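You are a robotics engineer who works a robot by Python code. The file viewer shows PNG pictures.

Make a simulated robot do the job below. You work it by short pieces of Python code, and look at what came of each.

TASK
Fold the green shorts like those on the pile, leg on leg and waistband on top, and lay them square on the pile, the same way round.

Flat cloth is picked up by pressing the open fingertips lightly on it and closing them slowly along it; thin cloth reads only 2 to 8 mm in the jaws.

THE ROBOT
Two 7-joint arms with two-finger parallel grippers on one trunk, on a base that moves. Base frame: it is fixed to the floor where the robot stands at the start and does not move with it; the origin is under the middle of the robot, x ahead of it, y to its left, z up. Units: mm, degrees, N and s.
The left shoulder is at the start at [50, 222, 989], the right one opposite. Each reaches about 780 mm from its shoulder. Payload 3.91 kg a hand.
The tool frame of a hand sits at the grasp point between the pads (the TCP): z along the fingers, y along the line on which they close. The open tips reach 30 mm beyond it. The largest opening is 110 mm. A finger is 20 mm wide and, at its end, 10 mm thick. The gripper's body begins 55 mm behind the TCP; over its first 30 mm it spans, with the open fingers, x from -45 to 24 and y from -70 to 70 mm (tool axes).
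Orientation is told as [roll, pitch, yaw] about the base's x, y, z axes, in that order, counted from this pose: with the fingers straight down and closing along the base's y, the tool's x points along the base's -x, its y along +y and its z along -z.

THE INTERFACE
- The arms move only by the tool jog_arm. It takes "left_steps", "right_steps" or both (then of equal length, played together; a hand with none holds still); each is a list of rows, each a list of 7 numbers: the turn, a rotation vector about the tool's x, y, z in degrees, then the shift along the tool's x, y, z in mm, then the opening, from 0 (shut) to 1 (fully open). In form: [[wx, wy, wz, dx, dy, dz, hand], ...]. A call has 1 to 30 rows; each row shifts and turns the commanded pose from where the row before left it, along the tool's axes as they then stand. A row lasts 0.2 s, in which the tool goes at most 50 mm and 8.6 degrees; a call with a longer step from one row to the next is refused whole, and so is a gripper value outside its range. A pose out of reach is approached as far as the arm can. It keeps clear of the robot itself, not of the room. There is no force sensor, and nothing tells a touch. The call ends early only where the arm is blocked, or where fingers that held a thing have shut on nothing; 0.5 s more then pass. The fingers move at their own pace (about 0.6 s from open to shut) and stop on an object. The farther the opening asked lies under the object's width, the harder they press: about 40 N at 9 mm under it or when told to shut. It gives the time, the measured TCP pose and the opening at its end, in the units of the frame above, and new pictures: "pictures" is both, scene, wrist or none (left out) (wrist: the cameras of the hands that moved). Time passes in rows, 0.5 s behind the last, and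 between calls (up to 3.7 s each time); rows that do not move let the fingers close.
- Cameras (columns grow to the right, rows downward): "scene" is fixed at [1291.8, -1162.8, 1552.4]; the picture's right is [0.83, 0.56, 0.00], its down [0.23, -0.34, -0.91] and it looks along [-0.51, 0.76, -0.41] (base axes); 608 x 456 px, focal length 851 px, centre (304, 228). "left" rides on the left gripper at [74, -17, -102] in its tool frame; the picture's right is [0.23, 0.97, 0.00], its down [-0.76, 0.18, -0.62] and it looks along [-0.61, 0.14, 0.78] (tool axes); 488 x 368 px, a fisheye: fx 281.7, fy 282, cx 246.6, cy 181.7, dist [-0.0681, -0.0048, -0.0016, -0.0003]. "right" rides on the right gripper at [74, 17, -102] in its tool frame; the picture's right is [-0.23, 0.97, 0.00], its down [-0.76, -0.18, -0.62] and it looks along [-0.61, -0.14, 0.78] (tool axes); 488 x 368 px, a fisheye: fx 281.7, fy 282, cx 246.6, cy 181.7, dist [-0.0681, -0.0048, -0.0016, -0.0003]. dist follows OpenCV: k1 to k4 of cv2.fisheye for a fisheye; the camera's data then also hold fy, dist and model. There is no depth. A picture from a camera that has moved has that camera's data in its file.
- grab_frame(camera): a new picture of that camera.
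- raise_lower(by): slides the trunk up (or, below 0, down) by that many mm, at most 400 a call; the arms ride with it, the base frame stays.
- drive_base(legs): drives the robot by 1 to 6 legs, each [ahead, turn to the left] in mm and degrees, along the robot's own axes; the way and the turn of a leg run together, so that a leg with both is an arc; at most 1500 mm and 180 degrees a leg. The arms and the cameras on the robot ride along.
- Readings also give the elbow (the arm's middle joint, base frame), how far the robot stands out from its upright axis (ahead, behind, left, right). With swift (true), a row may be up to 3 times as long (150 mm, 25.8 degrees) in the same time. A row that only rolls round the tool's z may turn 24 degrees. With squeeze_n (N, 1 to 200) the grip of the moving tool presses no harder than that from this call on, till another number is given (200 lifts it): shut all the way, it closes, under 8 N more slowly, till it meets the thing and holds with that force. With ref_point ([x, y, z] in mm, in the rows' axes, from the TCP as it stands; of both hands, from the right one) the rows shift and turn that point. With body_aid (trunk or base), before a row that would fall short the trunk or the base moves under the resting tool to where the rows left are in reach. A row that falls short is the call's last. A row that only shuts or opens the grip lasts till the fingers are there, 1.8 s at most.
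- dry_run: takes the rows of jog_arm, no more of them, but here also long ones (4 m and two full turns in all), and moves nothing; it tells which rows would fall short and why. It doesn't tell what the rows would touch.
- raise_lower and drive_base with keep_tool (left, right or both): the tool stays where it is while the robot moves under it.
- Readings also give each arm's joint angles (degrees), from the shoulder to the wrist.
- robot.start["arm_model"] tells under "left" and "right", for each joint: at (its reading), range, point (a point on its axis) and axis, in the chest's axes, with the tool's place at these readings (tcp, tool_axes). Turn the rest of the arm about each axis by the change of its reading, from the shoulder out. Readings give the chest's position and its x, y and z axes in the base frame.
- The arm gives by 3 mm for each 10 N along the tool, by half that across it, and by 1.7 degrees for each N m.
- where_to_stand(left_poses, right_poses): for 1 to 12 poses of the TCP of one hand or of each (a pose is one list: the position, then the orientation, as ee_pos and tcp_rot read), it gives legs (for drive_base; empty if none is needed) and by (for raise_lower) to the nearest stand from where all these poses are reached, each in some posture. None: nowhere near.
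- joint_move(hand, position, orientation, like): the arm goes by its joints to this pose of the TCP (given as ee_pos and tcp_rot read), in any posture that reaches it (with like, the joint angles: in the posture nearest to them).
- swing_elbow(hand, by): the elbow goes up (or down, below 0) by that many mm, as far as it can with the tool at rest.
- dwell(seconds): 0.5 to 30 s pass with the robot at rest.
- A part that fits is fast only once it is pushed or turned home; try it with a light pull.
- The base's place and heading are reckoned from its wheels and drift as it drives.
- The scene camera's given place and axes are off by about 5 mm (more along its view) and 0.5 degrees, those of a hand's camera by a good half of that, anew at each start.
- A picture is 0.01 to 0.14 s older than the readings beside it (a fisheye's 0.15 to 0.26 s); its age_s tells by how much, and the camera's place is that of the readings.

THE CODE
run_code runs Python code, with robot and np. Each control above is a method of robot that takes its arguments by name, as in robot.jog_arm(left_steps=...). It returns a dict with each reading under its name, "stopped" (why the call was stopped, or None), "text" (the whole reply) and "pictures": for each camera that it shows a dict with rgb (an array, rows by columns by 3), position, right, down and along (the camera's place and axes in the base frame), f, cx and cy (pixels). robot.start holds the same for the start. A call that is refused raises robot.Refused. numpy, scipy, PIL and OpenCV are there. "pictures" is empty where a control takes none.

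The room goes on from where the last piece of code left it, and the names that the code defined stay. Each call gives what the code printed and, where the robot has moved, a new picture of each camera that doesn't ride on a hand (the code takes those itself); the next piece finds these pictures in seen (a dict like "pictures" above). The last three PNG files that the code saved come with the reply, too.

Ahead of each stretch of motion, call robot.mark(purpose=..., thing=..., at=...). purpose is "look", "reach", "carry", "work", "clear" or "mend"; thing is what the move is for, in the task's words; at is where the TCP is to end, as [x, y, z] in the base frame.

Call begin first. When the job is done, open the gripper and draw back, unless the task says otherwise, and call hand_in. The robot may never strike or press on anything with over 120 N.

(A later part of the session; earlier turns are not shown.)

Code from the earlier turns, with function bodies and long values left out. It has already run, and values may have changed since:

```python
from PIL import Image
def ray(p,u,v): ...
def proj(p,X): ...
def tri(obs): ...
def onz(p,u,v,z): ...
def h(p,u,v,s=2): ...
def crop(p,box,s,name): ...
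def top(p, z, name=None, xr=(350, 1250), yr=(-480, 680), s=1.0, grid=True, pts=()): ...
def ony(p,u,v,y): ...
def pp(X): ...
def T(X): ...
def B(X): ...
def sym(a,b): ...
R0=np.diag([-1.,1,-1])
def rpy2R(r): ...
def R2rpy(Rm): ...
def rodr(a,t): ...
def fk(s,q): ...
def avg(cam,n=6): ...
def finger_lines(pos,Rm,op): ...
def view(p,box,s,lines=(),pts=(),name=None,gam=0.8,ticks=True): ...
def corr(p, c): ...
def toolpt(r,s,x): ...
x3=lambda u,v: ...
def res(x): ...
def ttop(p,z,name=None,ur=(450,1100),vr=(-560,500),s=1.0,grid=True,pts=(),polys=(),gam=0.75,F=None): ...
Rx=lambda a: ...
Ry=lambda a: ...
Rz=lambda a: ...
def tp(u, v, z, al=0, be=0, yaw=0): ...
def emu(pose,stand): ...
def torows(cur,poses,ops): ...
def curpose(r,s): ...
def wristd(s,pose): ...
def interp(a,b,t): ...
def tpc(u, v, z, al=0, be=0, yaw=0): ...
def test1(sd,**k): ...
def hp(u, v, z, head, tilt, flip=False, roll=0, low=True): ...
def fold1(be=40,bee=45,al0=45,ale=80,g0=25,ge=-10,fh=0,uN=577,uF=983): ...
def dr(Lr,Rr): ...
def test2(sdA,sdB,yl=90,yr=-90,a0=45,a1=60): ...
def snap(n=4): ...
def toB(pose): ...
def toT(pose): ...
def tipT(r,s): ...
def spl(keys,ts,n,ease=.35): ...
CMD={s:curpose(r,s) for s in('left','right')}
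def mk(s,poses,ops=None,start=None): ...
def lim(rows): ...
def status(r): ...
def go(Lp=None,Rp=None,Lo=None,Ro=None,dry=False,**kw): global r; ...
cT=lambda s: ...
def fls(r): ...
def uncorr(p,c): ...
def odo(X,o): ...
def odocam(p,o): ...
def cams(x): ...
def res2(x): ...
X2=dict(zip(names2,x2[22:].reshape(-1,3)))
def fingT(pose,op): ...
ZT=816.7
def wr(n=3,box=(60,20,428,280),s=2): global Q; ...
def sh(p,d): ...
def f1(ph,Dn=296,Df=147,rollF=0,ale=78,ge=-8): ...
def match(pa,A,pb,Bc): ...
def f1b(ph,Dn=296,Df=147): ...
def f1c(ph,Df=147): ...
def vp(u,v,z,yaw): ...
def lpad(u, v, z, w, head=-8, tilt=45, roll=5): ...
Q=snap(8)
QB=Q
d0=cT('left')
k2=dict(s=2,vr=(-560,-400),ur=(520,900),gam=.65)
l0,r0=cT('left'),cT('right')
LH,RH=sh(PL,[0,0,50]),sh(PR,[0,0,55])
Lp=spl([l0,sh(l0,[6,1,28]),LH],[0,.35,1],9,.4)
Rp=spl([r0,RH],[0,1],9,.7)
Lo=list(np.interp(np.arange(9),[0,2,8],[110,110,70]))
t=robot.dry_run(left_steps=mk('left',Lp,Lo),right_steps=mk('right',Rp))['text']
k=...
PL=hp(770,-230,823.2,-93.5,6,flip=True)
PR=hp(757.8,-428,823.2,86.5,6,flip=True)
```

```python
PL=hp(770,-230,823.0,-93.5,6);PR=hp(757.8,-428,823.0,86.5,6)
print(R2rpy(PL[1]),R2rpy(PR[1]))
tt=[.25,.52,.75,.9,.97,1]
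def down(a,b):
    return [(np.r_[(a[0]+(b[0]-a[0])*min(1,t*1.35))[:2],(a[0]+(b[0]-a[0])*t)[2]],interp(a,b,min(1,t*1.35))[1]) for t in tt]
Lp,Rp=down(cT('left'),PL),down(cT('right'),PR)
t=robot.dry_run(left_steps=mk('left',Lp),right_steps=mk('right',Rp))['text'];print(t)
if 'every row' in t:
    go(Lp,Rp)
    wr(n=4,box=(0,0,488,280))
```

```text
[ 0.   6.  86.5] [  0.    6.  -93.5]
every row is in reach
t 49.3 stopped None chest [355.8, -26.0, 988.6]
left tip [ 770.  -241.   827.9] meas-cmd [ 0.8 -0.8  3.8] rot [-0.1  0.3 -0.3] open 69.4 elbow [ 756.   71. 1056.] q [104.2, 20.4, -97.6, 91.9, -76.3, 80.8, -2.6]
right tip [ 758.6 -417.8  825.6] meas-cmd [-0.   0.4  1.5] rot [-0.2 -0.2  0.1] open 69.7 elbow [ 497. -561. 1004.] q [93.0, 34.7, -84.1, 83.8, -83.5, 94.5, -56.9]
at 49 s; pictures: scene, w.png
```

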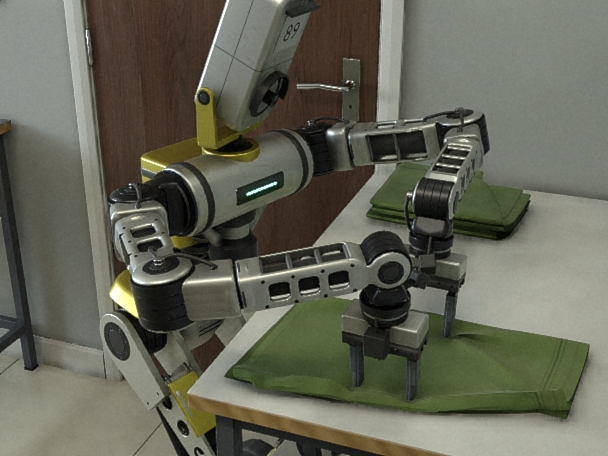

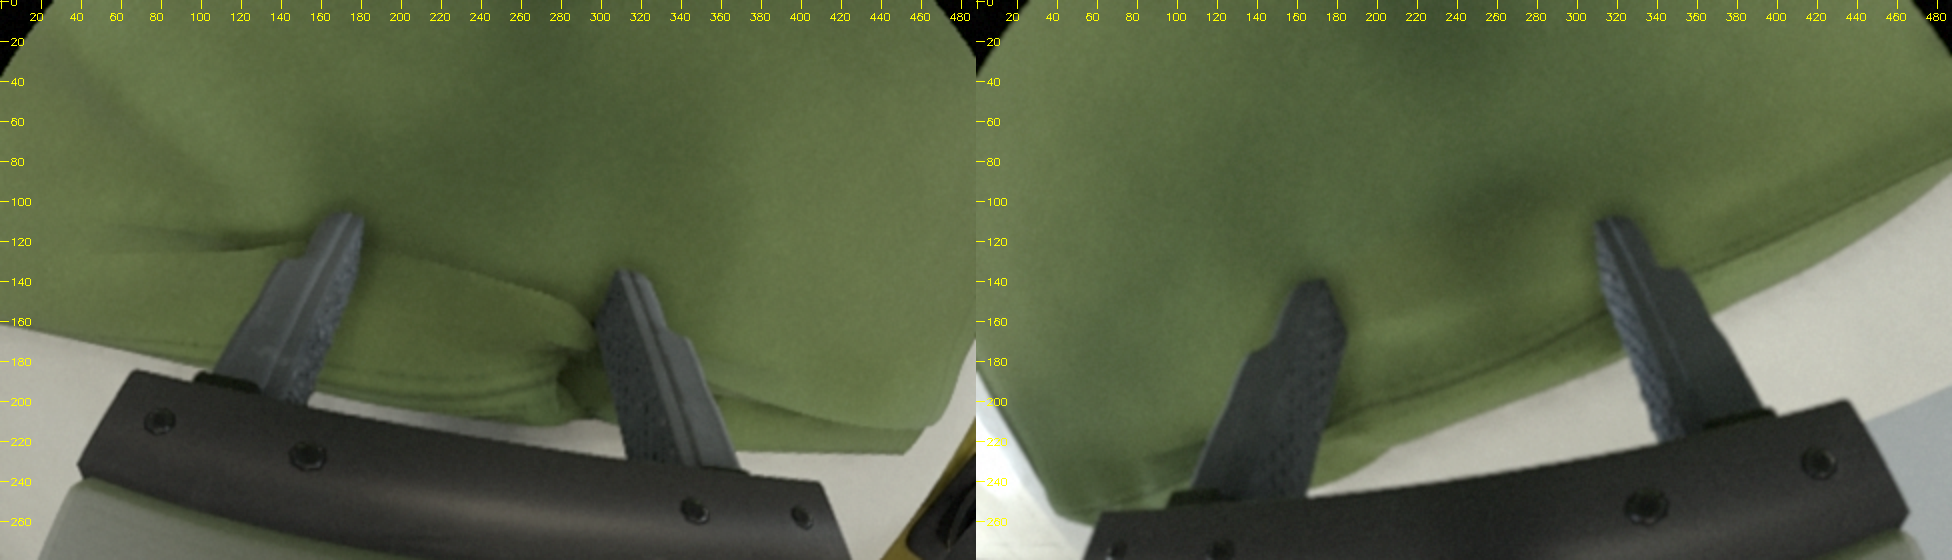

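```python
robot.mark(purpose='work',thing='green shorts: pinch the cross fold line',at=[float(a) for a in toB(PR)[0]])
ws=list(np.linspace(70,18,12)[1:])+[0,0,0]
Lp=[sh(PL,[0,0,.8])]*len(ws);Rp=[sh(PR,[0,0,-1.3])]*len(ws)
go(Lp,Rp,ws,ws)
wr(n=4,box=(0,0,488,280))
view(Q['scene'],(200,260,608,440),4,name='a.png',gam=.6)
```

```text
t 53.7 stopped None chest [355.3, -26.0, 988.6]
left tip [ 769.9 -240.8  829.6] meas-cmd [ 0.5 -0.6  4.7] rot [ 0.2  0.4 -0.1] open 8.3 elbow [ 756.   71. 1057.] q [104.4, 20.4, -97.5, 92.1, -76.4, 80.9, -2.6]
right tip [ 758.4 -417.3  827.8] meas-cmd [-0.4  0.8  5. ] rot [-0.4 -0.1 -0.1] open 7.5 elbow [ 497. -561. 1005.] q [93.1, 34.7, -83.9, 83.9, -83.4, 94.6, -57.0]
at 54 s; pictures: scene, w.png, a.png
```

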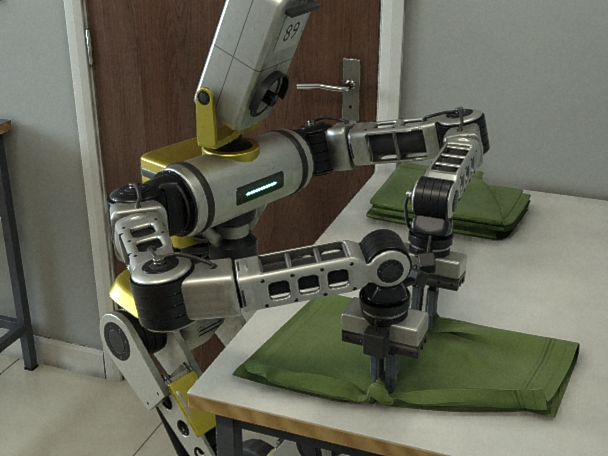

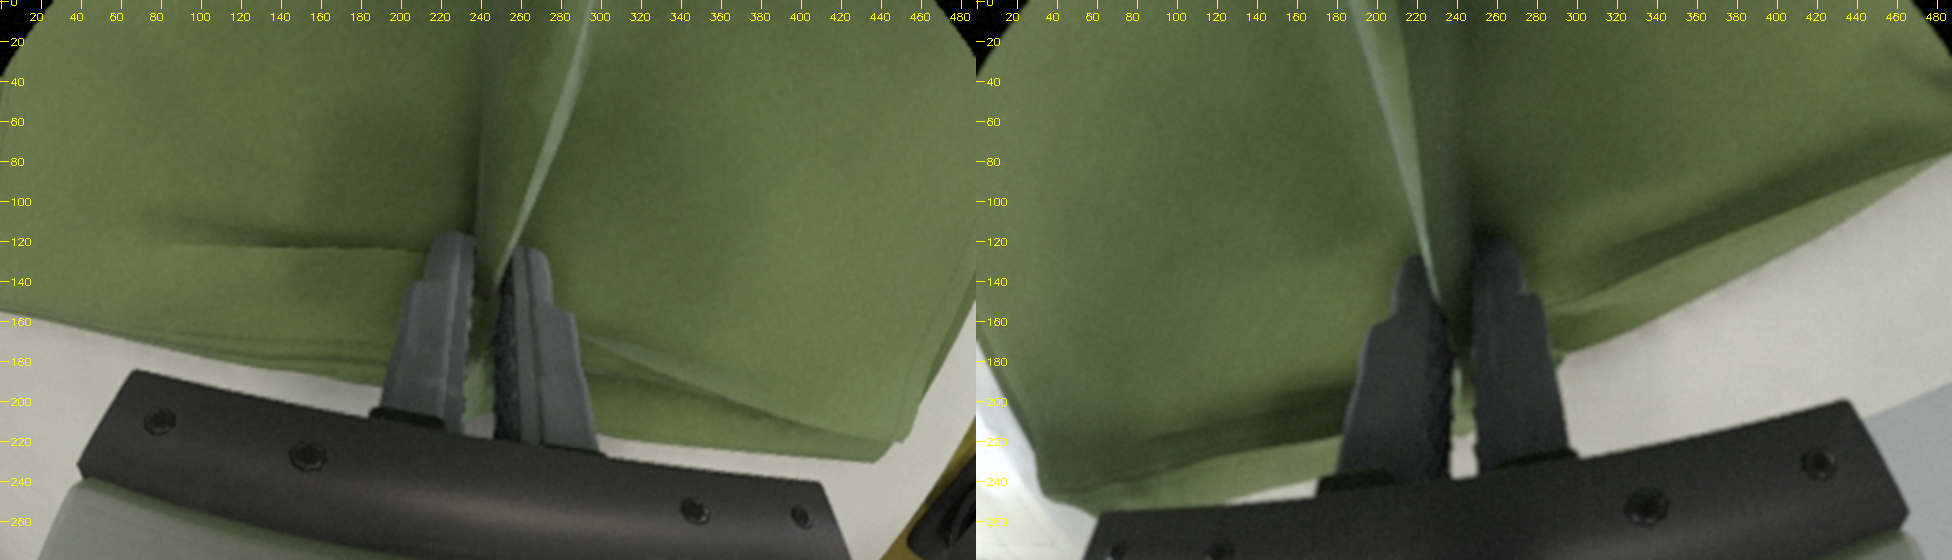

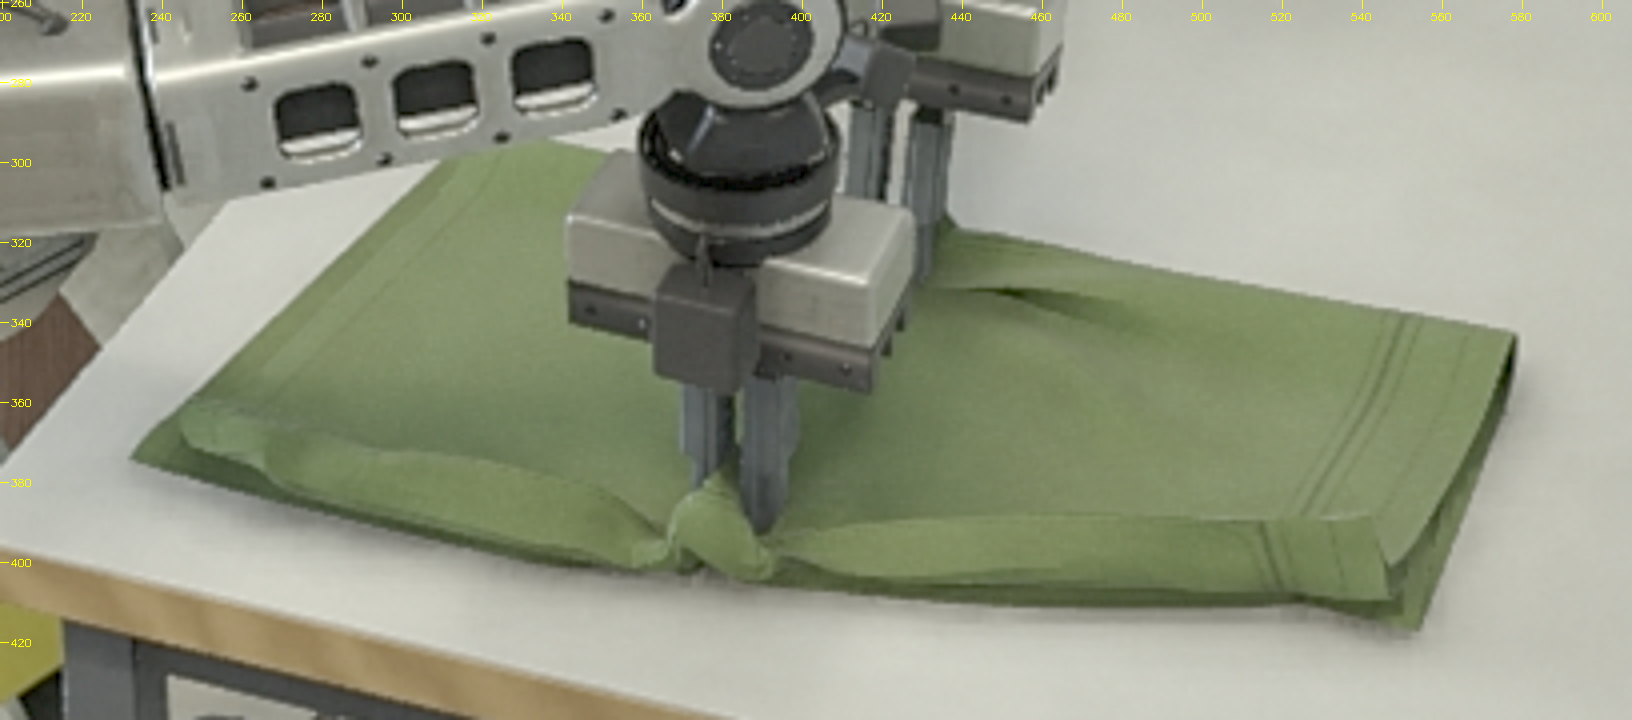

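```python
l0,r0=cT('left'),cT('right')
robot.mark(purpose='work',thing='green shorts: fold in half by lifting the cross fold line',at=[float(a) for a in toB(sh(r0,[0,0,300]))[0]])
zs=[7,17,32,50,68,84,95,100]
go([sh(l0,[0,0,z]) for z in zs],[sh(r0,[0,0,z+2*min(1,z/30)]) for z in zs])
wr(n=4,box=(0,0,488,280))
view(Q['scene'],(200,200,608,440),4,name='a.png',gam=.6)
```

```text
t 55.7 stopped None chest [356.2, -26.2, 988.6]
left tip [ 770.  -240.3  925.3] meas-cmd [ 0.7 -0.2  0.4] rot [-0.1  0.1 -0.1] open 8.3 elbow [ 743.   67. 1098.] q [112.4, 18.6, -91.0, 85.0, -68.7, 91.8, -5.3]
right tip [ 758.7 -417.3  925.3] meas-cmd [0.1 0.9 0.5] rot [-0.1 -0.1 -0. ] open 7.3 elbow [ 506. -546. 1049.] q [102.5, 31.0, -79.6, 76.4, -77.9, 105.6, -57.8]
at 56 s; pictures: scene, w.png, a.png
```

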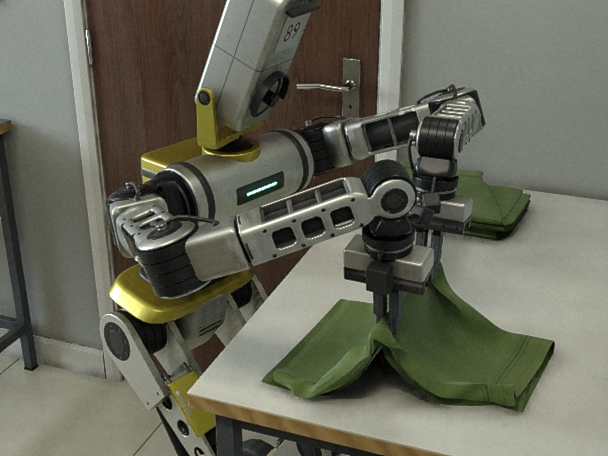

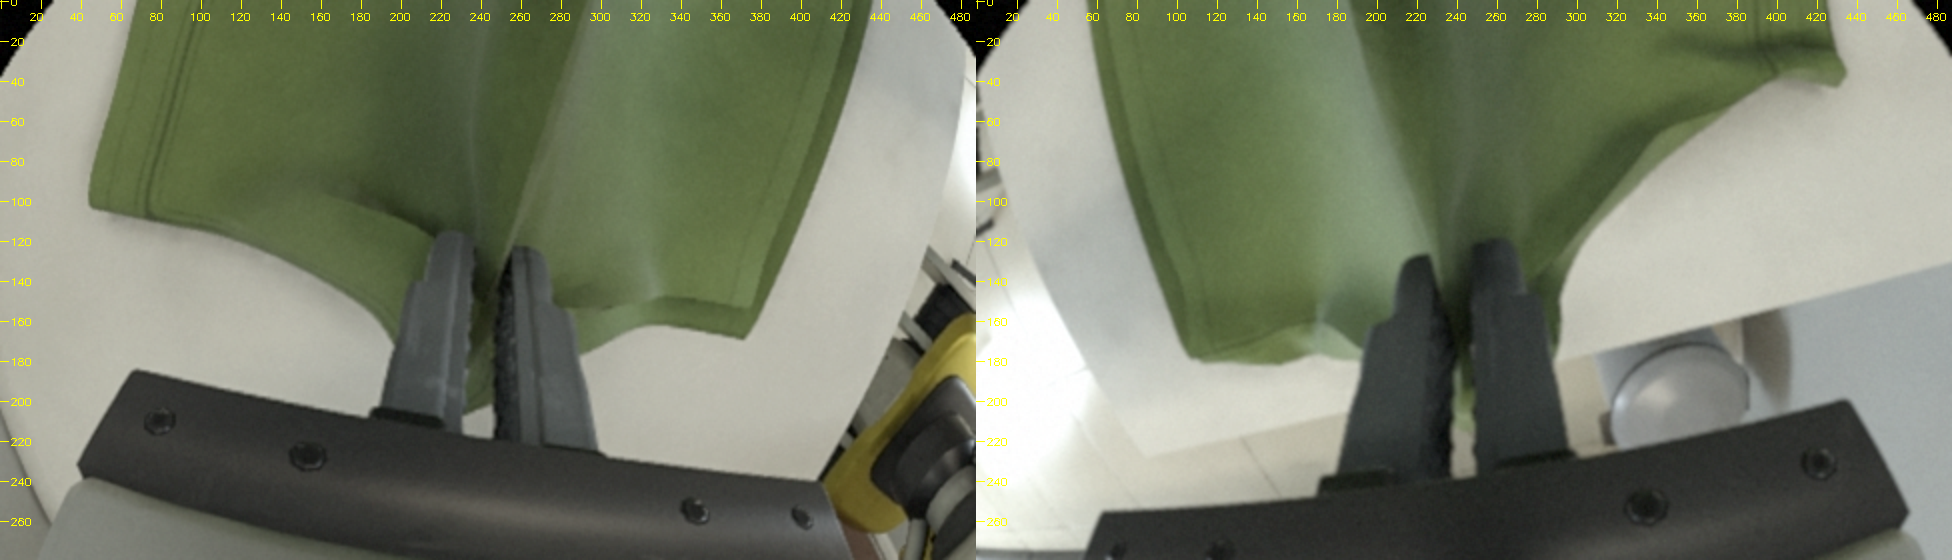

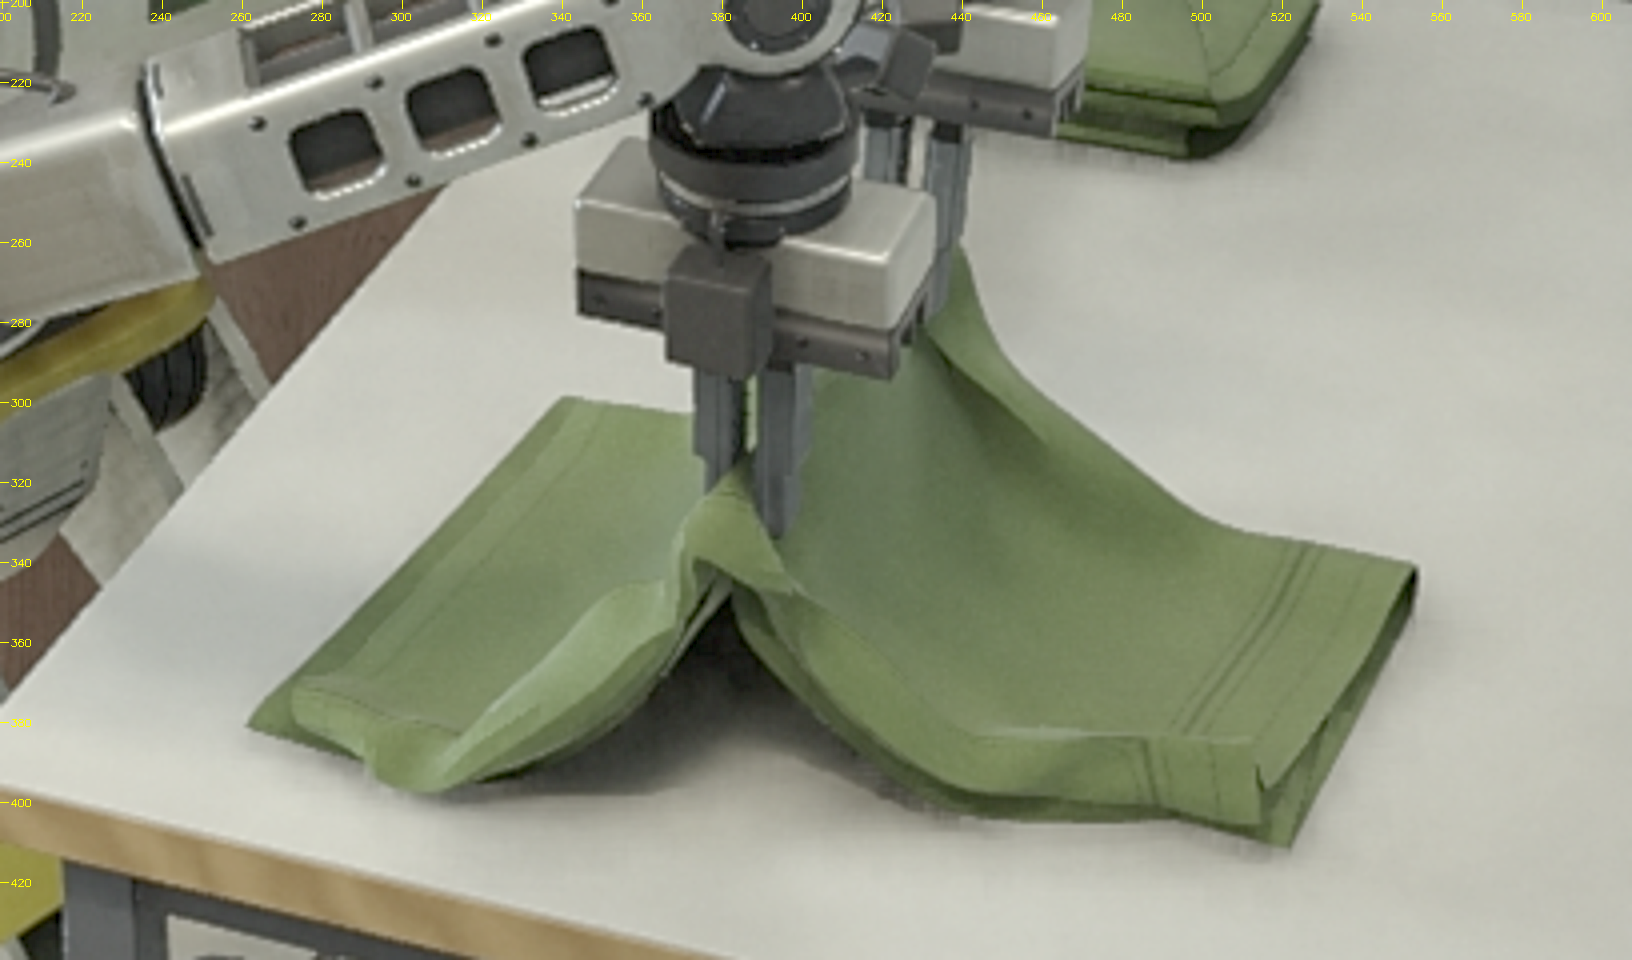

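```python
r=robot.raise_lower(by=200);print(r['text'])
for s in CMD: CMD[s]=(CMD[s][0]+[0,0,200],CMD[s][1])
status(r)
wr(n=4,box=(0,0,488,280))
view(Q['scene'],(60,100,560,456),3,name='a.png',gam=.6)
```

```text
time: 58.8
left_ee_pos: [803.8, -64.8, 1153.9]
left_tcp_rot: [0.1, 6.1, 99.1]
left_opening: 8.3
left_joint angles: [112.7, 18.7, -91.8, 85.1, -68.3, 91.1, -5.5]
left_elbow: [710.0, 226.0, 1300.0]
right_ee_pos: [832.0, -246.3, 1154.0]
right_tcp_rot: [0.1, 5.9, -81.0]
right_opening: 7.3
right_joint angles: [103.0, 31.1, -80.8, 76.5, -77.3, 104.8, -58.0]
right_elbow: [611.0, -424.0, 1252.0]
trunk travel left (down, up): [-431.0, 51.0]
robot x, y, heading: [357.1, -28.9, -8.1]
stands out: [560.0, 290.0, 360.0, 430.0]
chest position: [356.4, -26.2, 1189.2]
chest axes: [[0.9905, -0.1376, -0.0003], [0.1376, 0.9905, 0.0], [0.0003, -0.0001, 1.0]]
t 58.8 stopped None chest [356.4, -26.2, 1189.2]
left tip [ 770.5 -240.4 1124.1] meas-cmd [ 1.2 -0.2 -0.8] rot [-0.1  0.1 -0.1] open 8.3 elbow [ 742.   67. 1300.] q [112.7, 18.7, -91.8, 85.1, -68.3, 91.1, -5.5]
right tip [ 759.2 -417.5 1124.2] meas-cmd [ 0.6  0.8 -0.6] rot [-0.1 -0.1 -0. ] open 7.3 elbow [ 505. -546. 1252.] q [103.0, 31.1, -80.8, 76.5, -77.3, 104.8, -58.0]
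at 60 s; pictures: scene, w.png, a.png
```

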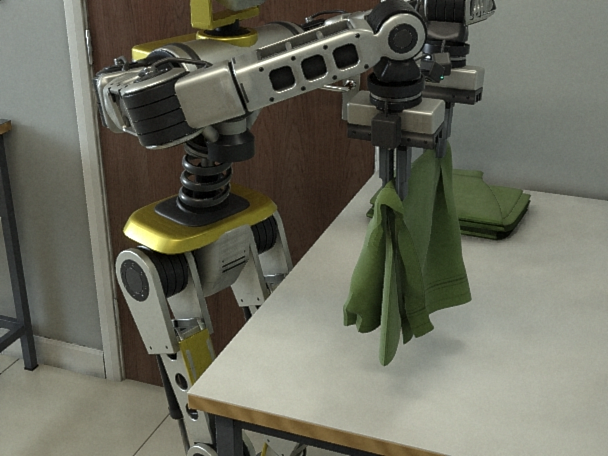

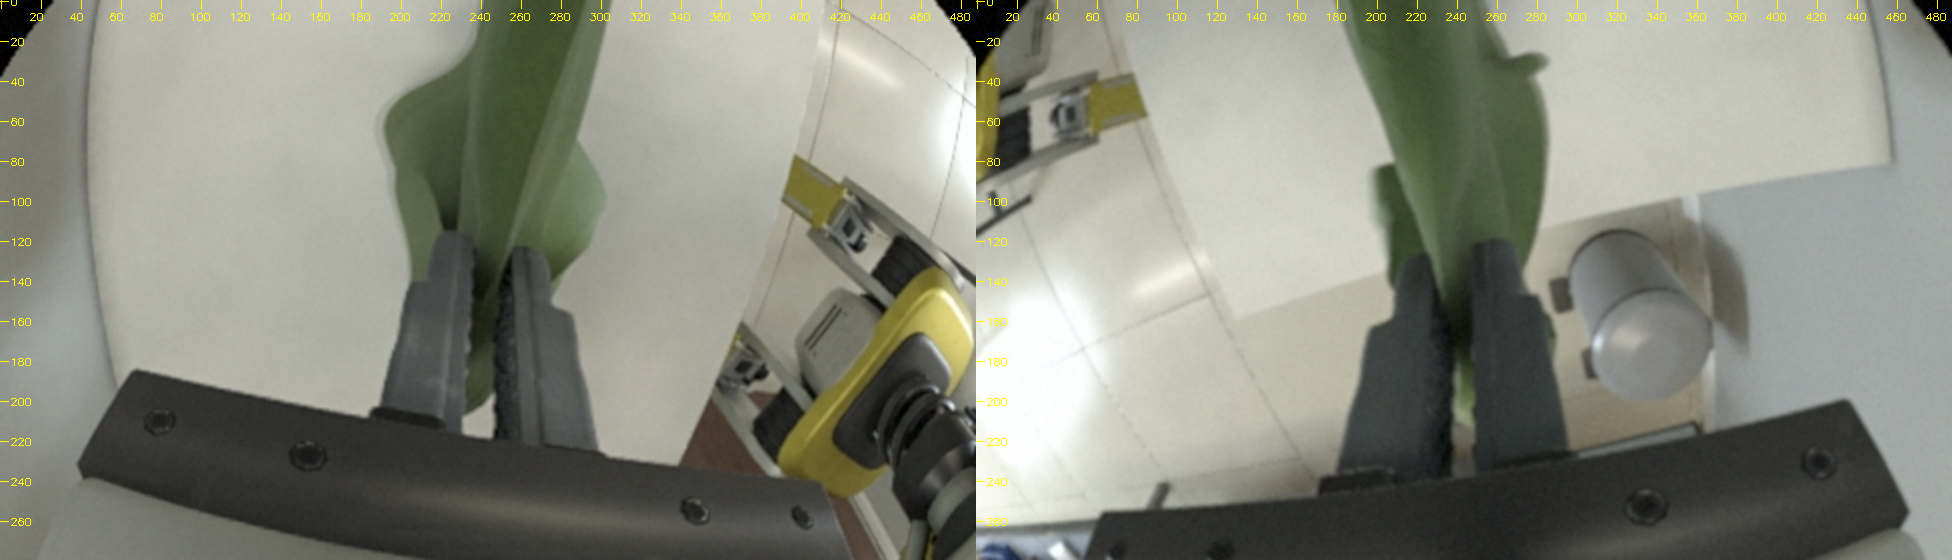

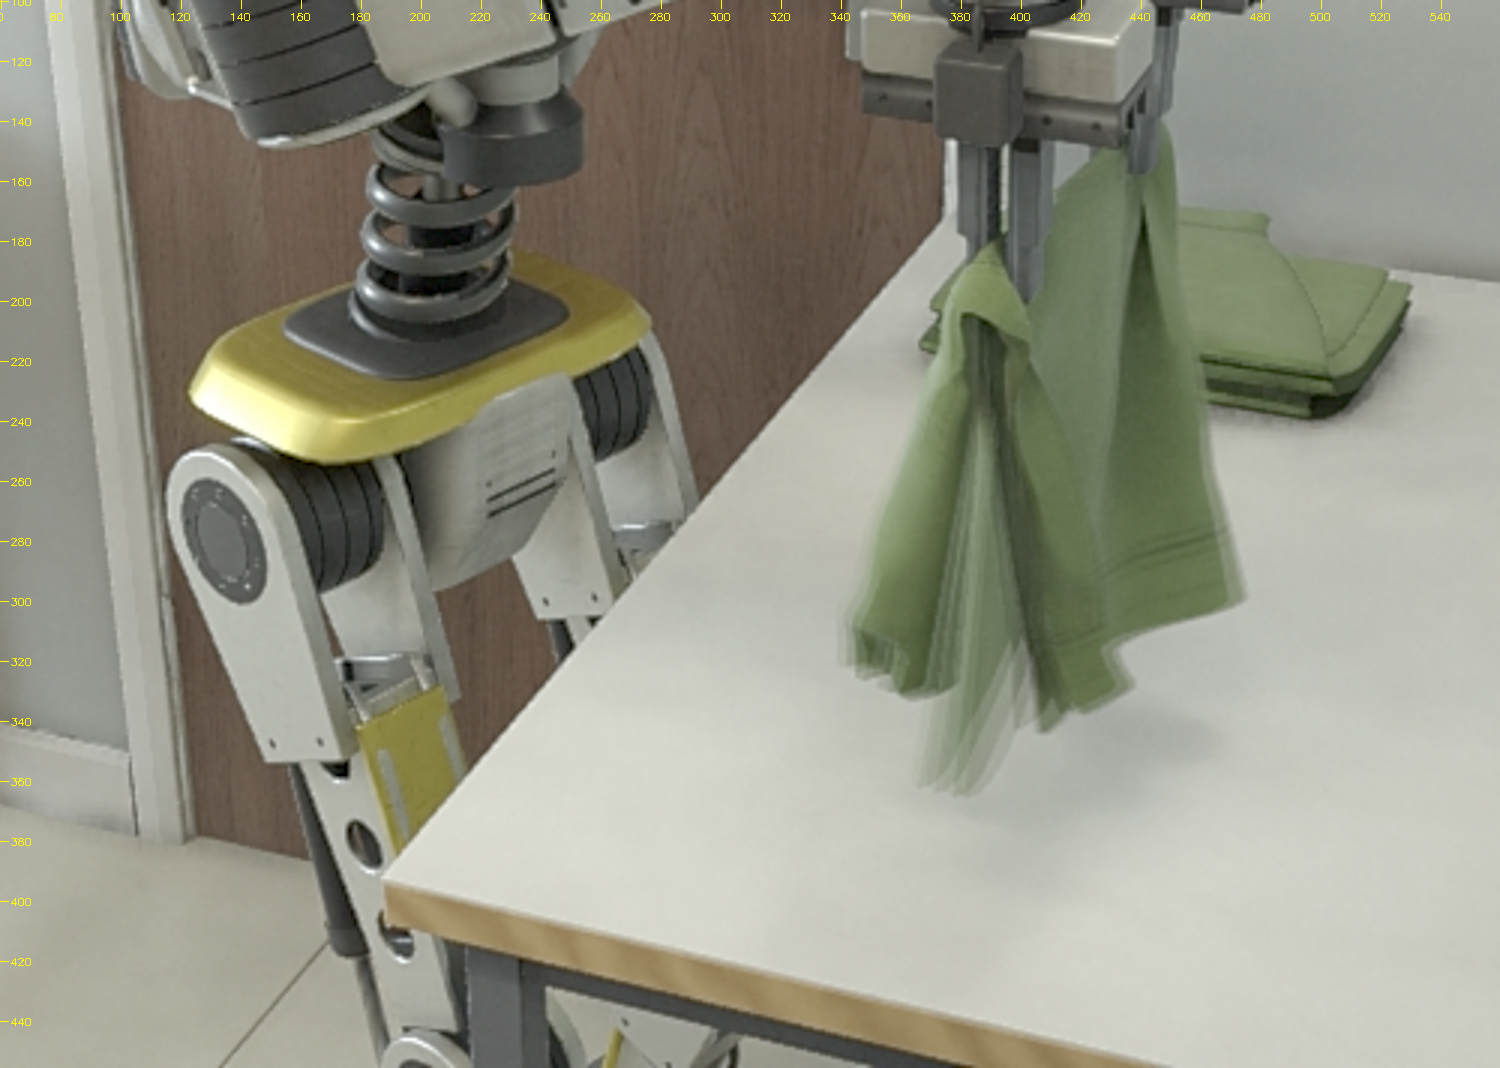

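```python
Q=snap(3)
view(Q['scene'],(300,130,520,380),4,name='a.png',gam=.6)
BASE=T(r['chest position'])[:2];print(BASE)
def lay(v,z,al,uL=603,uR=780.5):
    return (lambda Rm:(np.array([uL,v,z])-30*Rm[:,2],Rm))(Rx(al)@Rz(0)@Ry(-6)@Rz(180)@R0),(lambda Rm:(np.array([uR,v,z])-30*Rm[:,2],Rm))(Rx(al)@Rz(180)@Ry(-6)@Rz(180)@R0)
def turned(pose,d):
    M=Rz(-d);c=np.r_[BASE,0];return M@(pose[0]-c)+c,M@pose[1]
way=[(300,1128,22),(398,1120,45),(380,1075,46),(340,1035,50),(280,975,56),(220,915,62),(180,878,66)]
for d in (48,54,60,66):
    ps=[lay(*w) for w in way]
    print(d,dr(mk('left',[turned(p[0],d) for p in ps]),mk('right',[turned(p[1],d) for p in ps])))
```

```text
[ 342.28117905 -102.71803379]
48 right hand would fall short: row 1, 2, 3 (row 1: joint 2 at its end; short by 28.0 mm and 4.0 degrees)
54 right hand would fall short: row 2 (row 2: the arm is stretched; short by 12.0 mm and 3.0 degrees)
60 every row is in reach
66 every row is in reach
at 63 s; pictures: scene, a.png
```

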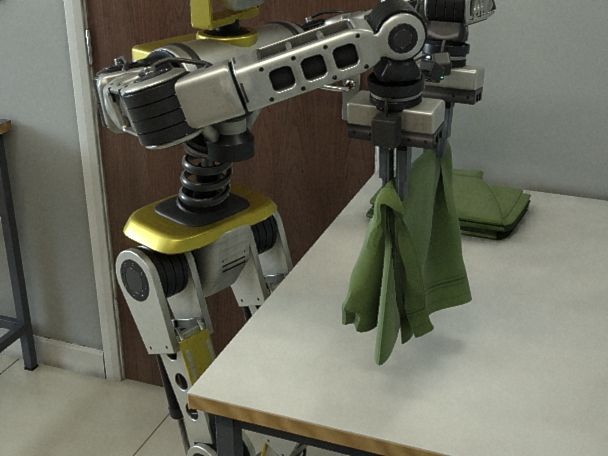

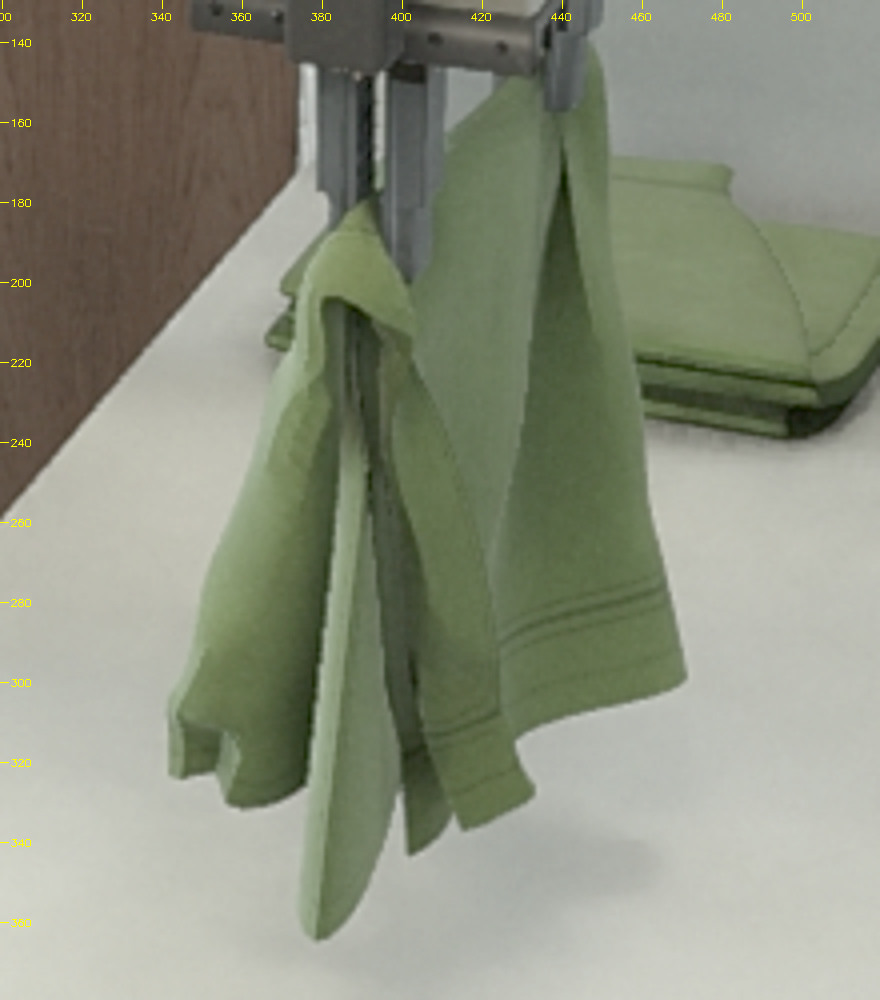

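```python
def onsph(p,uv,c,R_):
    o,d=ray(p,*uv);o,d=T(o),T(d);b=d@(c-o);h2=R_**2-((c-o)@(c-o)-b*b)
    if h2<0: return ('miss',np.sqrt(R_**2-h2).round())
    return [(o+d*(b+s*np.sqrt(h2))).round() for s in(-1,1)]
c=tipT(r,'right')
for nm,uv,R_ in[('inner corner',(379,364),208),('outer low',(360,331),195),('outer a',(354,312),198),('outer b',(343,308),198),('outer c',(343,323),195),('waist outer',(433,327),230),('waist outer2',(415,337),230),('waist inner',(402,343),232)]:
    print(nm,onsph(Q['scene'],uv,c,R_))
print(onsph(Q['scene'],(471,299),tipT(r,'left'),232))
view(Q['scene'],(330,270,440,375),9,name='a.png',gam=.55)
a=view(Q['left'],(150,0,350,230),4,gam=.6);b=view(Q['right'],(150,0,350,230),4,gam=.6);Image.fromarray(np.hstack([a,b])).save('b.png')
```

```text
inner corner ('miss', np.float64(214.0))
outer low [array([ 769., -581., 1019.]), array([ 730., -449.,  934.])]
outer a [array([ 767., -603., 1056.]), array([ 706., -403.,  934.])]
outer b [array([ 755., -605., 1059.]), array([ 690., -406.,  939.])]
outer c [array([ 749., -587., 1029.]), array([ 704., -446.,  939.])]
waist outer [array([ 861., -614., 1064.]), array([ 812., -359.,  908.])]
waist outer2 [array([ 843., -618., 1049.]), array([ 792., -381.,  899.])]
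waist inner [array([ 830., -622., 1040.]), array([ 777., -395.,  894.])]
[array([ 868., -401.,  987.]), array([ 847., -253.,  905.])]
at 63 s; pictures: a.png, b.png
```

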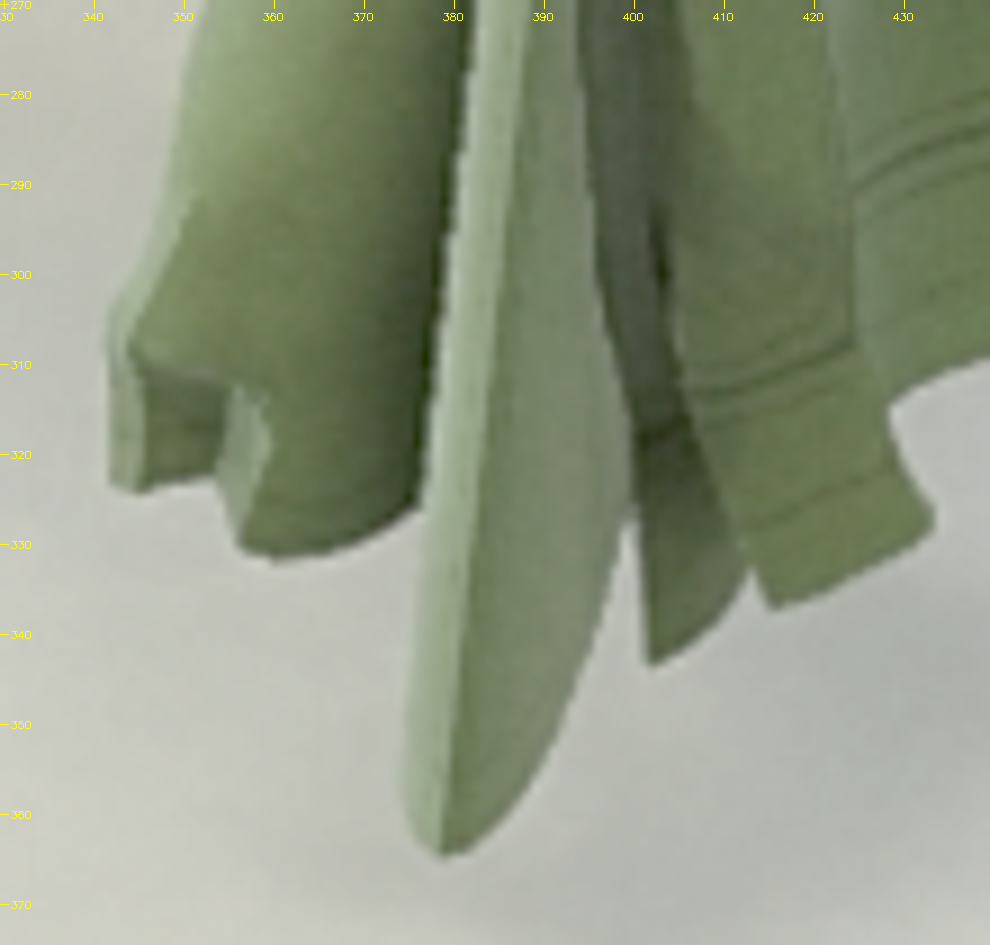

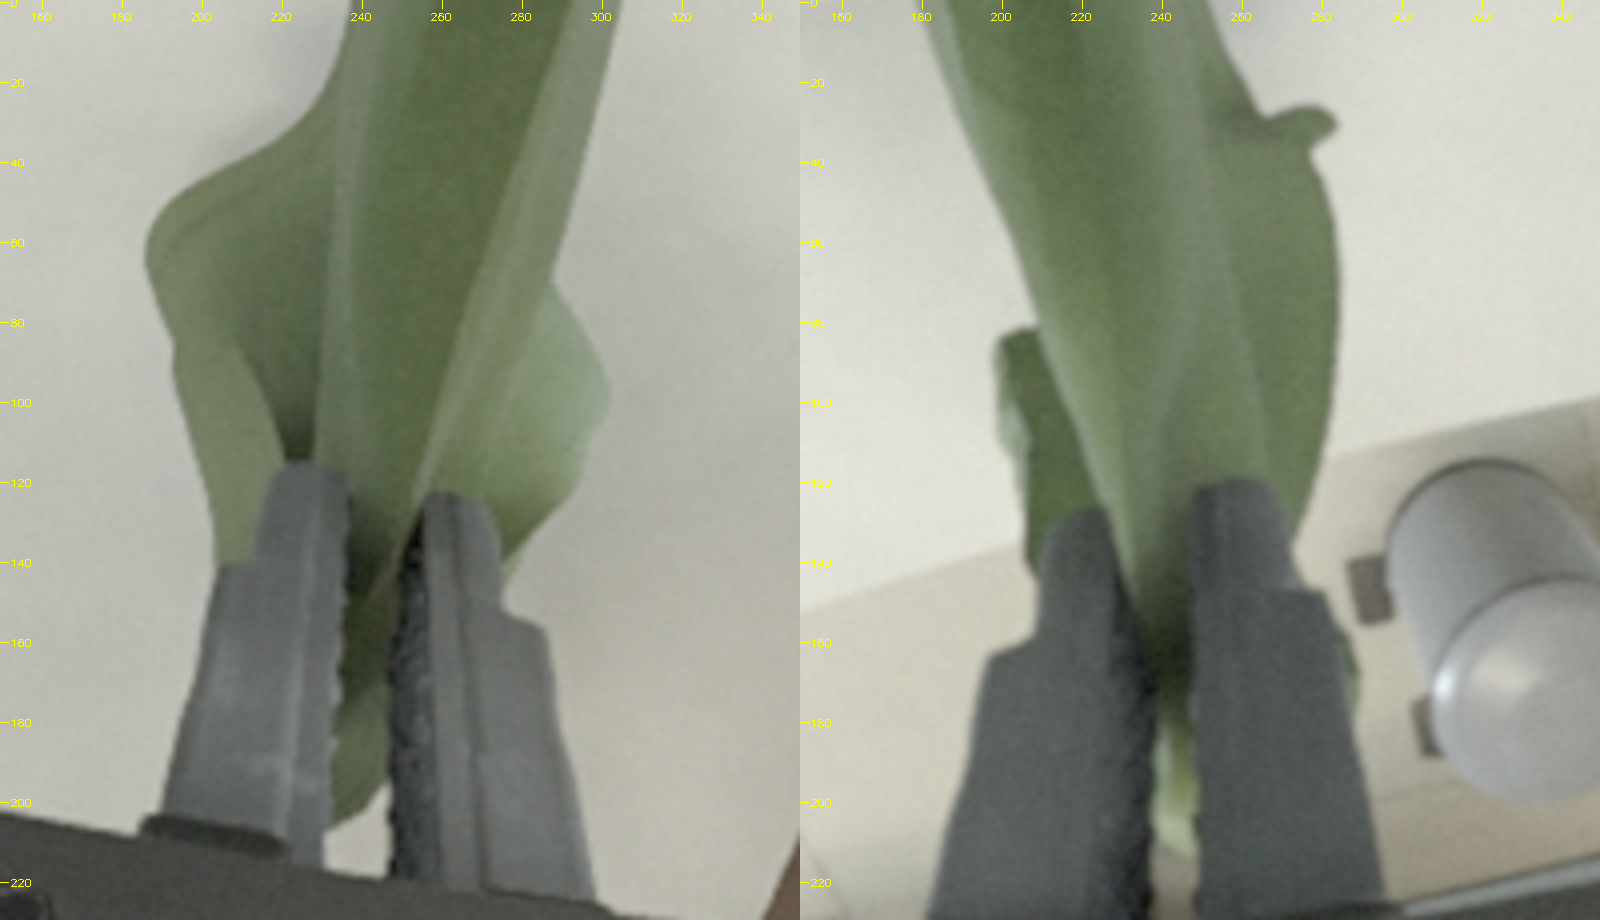

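```python
cp=np.array(r['chest position']);HD=-7.9
def onrobot_y(uv,y):
    o,d=ray(Q['scene'],*uv);M=Rz(-HD);o=M@(o-[cp[0],cp[1],0]);d=M@d;return (o+d*(y-o[1])/d[1]).round()
for y in(-160,-175): print(y,[onrobot_y(uv,y) for uv in((135,280),(152,265),(165,310),(177,353),(170,253),(195,385))])
def lay(v,z,al,uR=780.5,slope=0,sp=177.5,leanL=6,leanR=6):
    s=np.radians(slope);pR=np.array([uR,v,z]);pL=pR+[-sp*np.cos(s),0,sp*np.sin(s)]
    RL=Rx(al)@Ry(-leanL)@Rz(180)@R0;RR=Rx(al)@Rz(180)@Ry(-leanR)@Rz(180)@R0
    return (pL-30*RL[:,2],RL),(pR-30*RR[:,2],RR)
def moved(pose,b):
    # pose as it would stand relative to the present base if the base were at b=(u,v,psi)
    M=Rz(-(b[2]+20.4));return M@(pose[0]-[b[0],b[1],0])+np.r_[BASE,0],M@pose[1]
def trial(b,way):
    ps=[lay(*w) for w in way];return dr(mk('left',[moved(p[0],b) for p in ps]),mk('right',[moved(p[1],b) for p in ps]))
way=[(280,1120,20,800,8),(388,1090,38,830,16),(350,1040,38,805,8),(310,1000,40,780,0),(240,935,46,780,0),(180,878,55,780,0)]
for b in [(342,-103,45),(342,-103,50),(342,-103,55),(342,-60,35),(342,-60,40),(342,-60,45),(330,-40,35),(330,-40,40),(350,-30,30),(350,-30,35),(360,-50,35)]:
    print(b,trial(b,way))
```

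```text
-160 [array([ -59., -160.,  807.]), array([  -5., -160.,  856.]), array([  23., -160.,  775.]), array([  48., -160.,  695.]), array([  48., -160.,  897.]), array([  94., -160.,  646.])]
-175 [array([ -38., -175.,  820.]), array([  15., -175.,  869.]), array([  42., -175.,  789.]), array([  67., -175.,  710.]), array([  67., -175.,  909.]), array([ 111., -175.,  662.])]
(342, -103, 45) every row is in reach
(342, -103, 50) every row is in reach
(342, -103, 55) every row is in reach
(342, -60, 35) every row is in reach
(342, -60, 40) every row is in reach
(342, -60, 45) every row is in reach
(330, -40, 35) every row is in reach
(330, -40, 40) every row is in reach
(350, -30, 30) every row is in reach
(350, -30, 35) every row is in reach
(360, -50, 35) every row is in reach
at 63 s; pictures: scene
```

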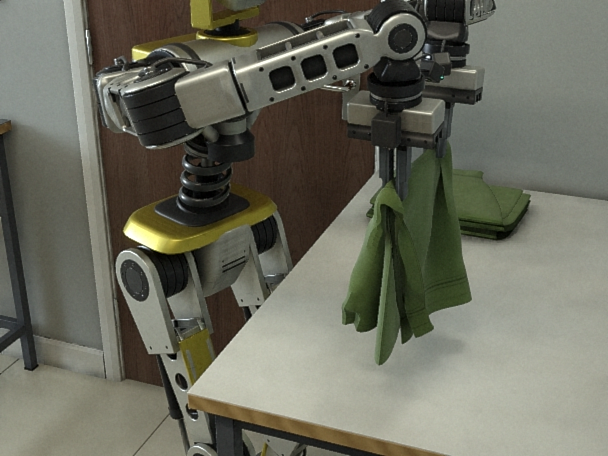

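```python
def elbmax(b,pose):
    c,s=np.cos(np.radians(b[2])),np.sin(np.radians(b[2]));sh_=np.array([b[0]+50*c-222*s,b[1]+50*s+222*c,1189])
    w=pose[0]-190*pose[1][:,2];d=np.linalg.norm(w-sh_);n=(w-sh_)/d;a=(d*d+299**2-289**2)/(2*d);rad=np.sqrt(max(0,299**2-a*a))
    return (sh_+a*n)[1]+rad*np.sqrt(1-n[1]**2)
way=[(280,1120,20,800,8,177.5,6,3),(388,1090,40,830,16,177.5,6,0),(350,1040,40,805,8,177.5,6,3),(310,1000,42,780,0),(240,935,48,780,0),(180,878,55,780,0)]
for b in [(306,-113,52),(300,-110,56),(310,-95,50),(305,-90,54),(315,-80,45),(310,-75,50),(320,-65,42)]:
    c,s=np.cos(np.radians(b[2])),np.sin(np.radians(b[2]))
    print(b,'thigh',round(b[0]+42*c+175*s),'ride elbow',round(b[1]+316*s+299*c),'path elbow',[round(elbmax(b,lay(*w)[0])) for w in way],trial(b,way))
```

```text
(306, -113, 52) thigh 470 ride elbow 320 path elbow [292, 283, 306, 310, 270, 212] every row is in reach
(300, -110, 56) thigh 469 ride elbow 319 path elbow [274, 261, 289, 295, 256, 198] every row is in reach
(310, -95, 50) thigh 471 ride elbow 339 path elbow [316, 311, 330, 330, 286, 225] every row is in reach
(305, -90, 54) thigh 471 ride elbow 341 path elbow [301, 293, 316, 319, 275, 214] every row is in reach
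(315, -80, 45) thigh 468 ride elbow 355 path elbow [346, 346, 360, 357, 308, 242] every row is in reach
(310, -75, 50) thigh 471 ride elbow 359 path elbow [330, 327, 344, 343, 295, 230] every row is in reach
(320, -65, 42) thigh 468 ride elbow 369 path elbow [368, 371, 381, 376, 322, 253] every row is in reach
at 63 s; pictures: scene
```

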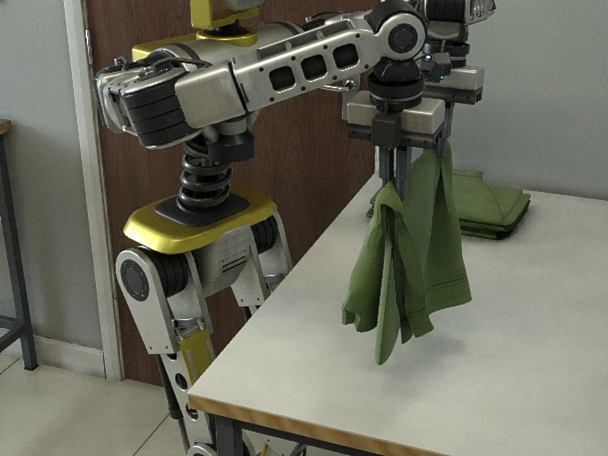

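```python
robot.mark(purpose='carry',thing='folded green shorts to the pile',at=[float(a) for a in toB(lay(180,878,55)[1])[0]])
r=robot.drive_base(legs=[[-40,73]]);print(r['text'])
for s in CMD: CMD[s]=curpose(r,s)
status(r)
```

```text
time: 66.8
left_ee_pos: [488.9, 372.5, 1154.8]
left_tcp_rot: [0.0, 6.1, 172.0]
left_opening: 7.8
left_joint angles: [112.7, 18.7, -91.7, 85.1, -68.3, 91.2, -5.7]
left_elbow: [184.0, 368.0, 1300.0]
right_ee_pos: [671.0, 346.8, 1154.7]
right_tcp_rot: [0.1, 5.9, -8.0]
right_opening: 6.5
right_joint angles: [103.0, 31.1, -80.7, 76.4, -77.3, 104.9, -58.0]
right_elbow: [777.1, 84.0, 1252.0]
trunk travel left (down, up): [-431.0, 51.0]
robot x, y, heading: [320.5, -42.5, 65.1]
stands out: [560.0, 290.0, 360.0, 430.0]
chest position: [322.0, -44.2, 1189.3]
chest axes: [[0.4199, 0.9076, -0.0001], [-0.9076, 0.4199, -0.0001], [-0.0001, 0.0001, 1.0]]
t 66.8 stopped None chest [322.0, -44.2, 1189.3]
left tip [ 560.9  256.7 1125. ] meas-cmd [0. 0. 0.] rot [0. 0. 0.] open 7.8 elbow [ 259.  319. 1300.] q [112.7, 18.7, -91.7, 85.1, -68.3, 91.2, -5.7]
right tip [ 727.3  194.5 1124.9] meas-cmd [0. 0. 0.] rot [0. 0. 0.] open 6.5 elbow [ 777.  -86. 1252.] q [103.0, 31.1, -80.7, 76.4, -77.3, 104.9, -58.0]
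at 67 s; pictures: scene
```

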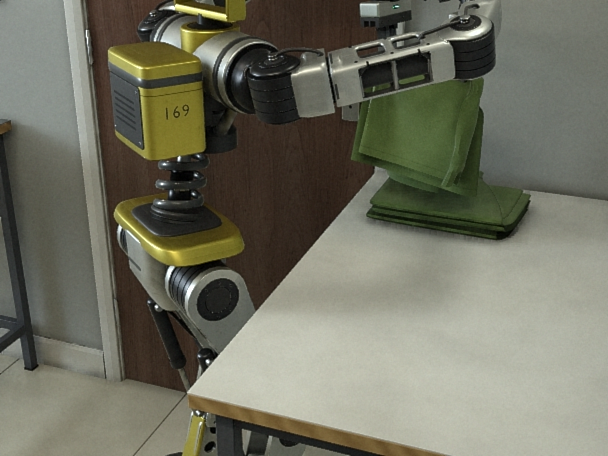

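```python
for i in range(10): robot.grab_frame(camera='scene')
Q=snap(4);Q5=Q;r5=r
view(Q['scene'],(320,0,560,250),4,fls(r),name='a.png',gam=.6)
edge=[[B([490.5,v,ZT]),B([490.5-.0045*50,v+50,ZT])] for v in range(-500,420,50)]
tl=np.array([X2['TC'],X2['TL']]);edge=[[tl[0]+(tl[1]-tl[0])*t,tl[0]+(tl[1]-tl[0])*(t+.05)] for t in np.arange(0,1,.05)]
pts=[X2['TL'],X2['PW1'],X2['PW2'],X2['FL']]
view(Q['left'],(0,0,488,280),3,edge,pts,name='b.png',gam=.7);view(Q['right'],(0,0,488,280),3,(),pts,name='c.png',gam=.7)
```

```text
at 69 s; pictures: a.png, b.png, c.png
```

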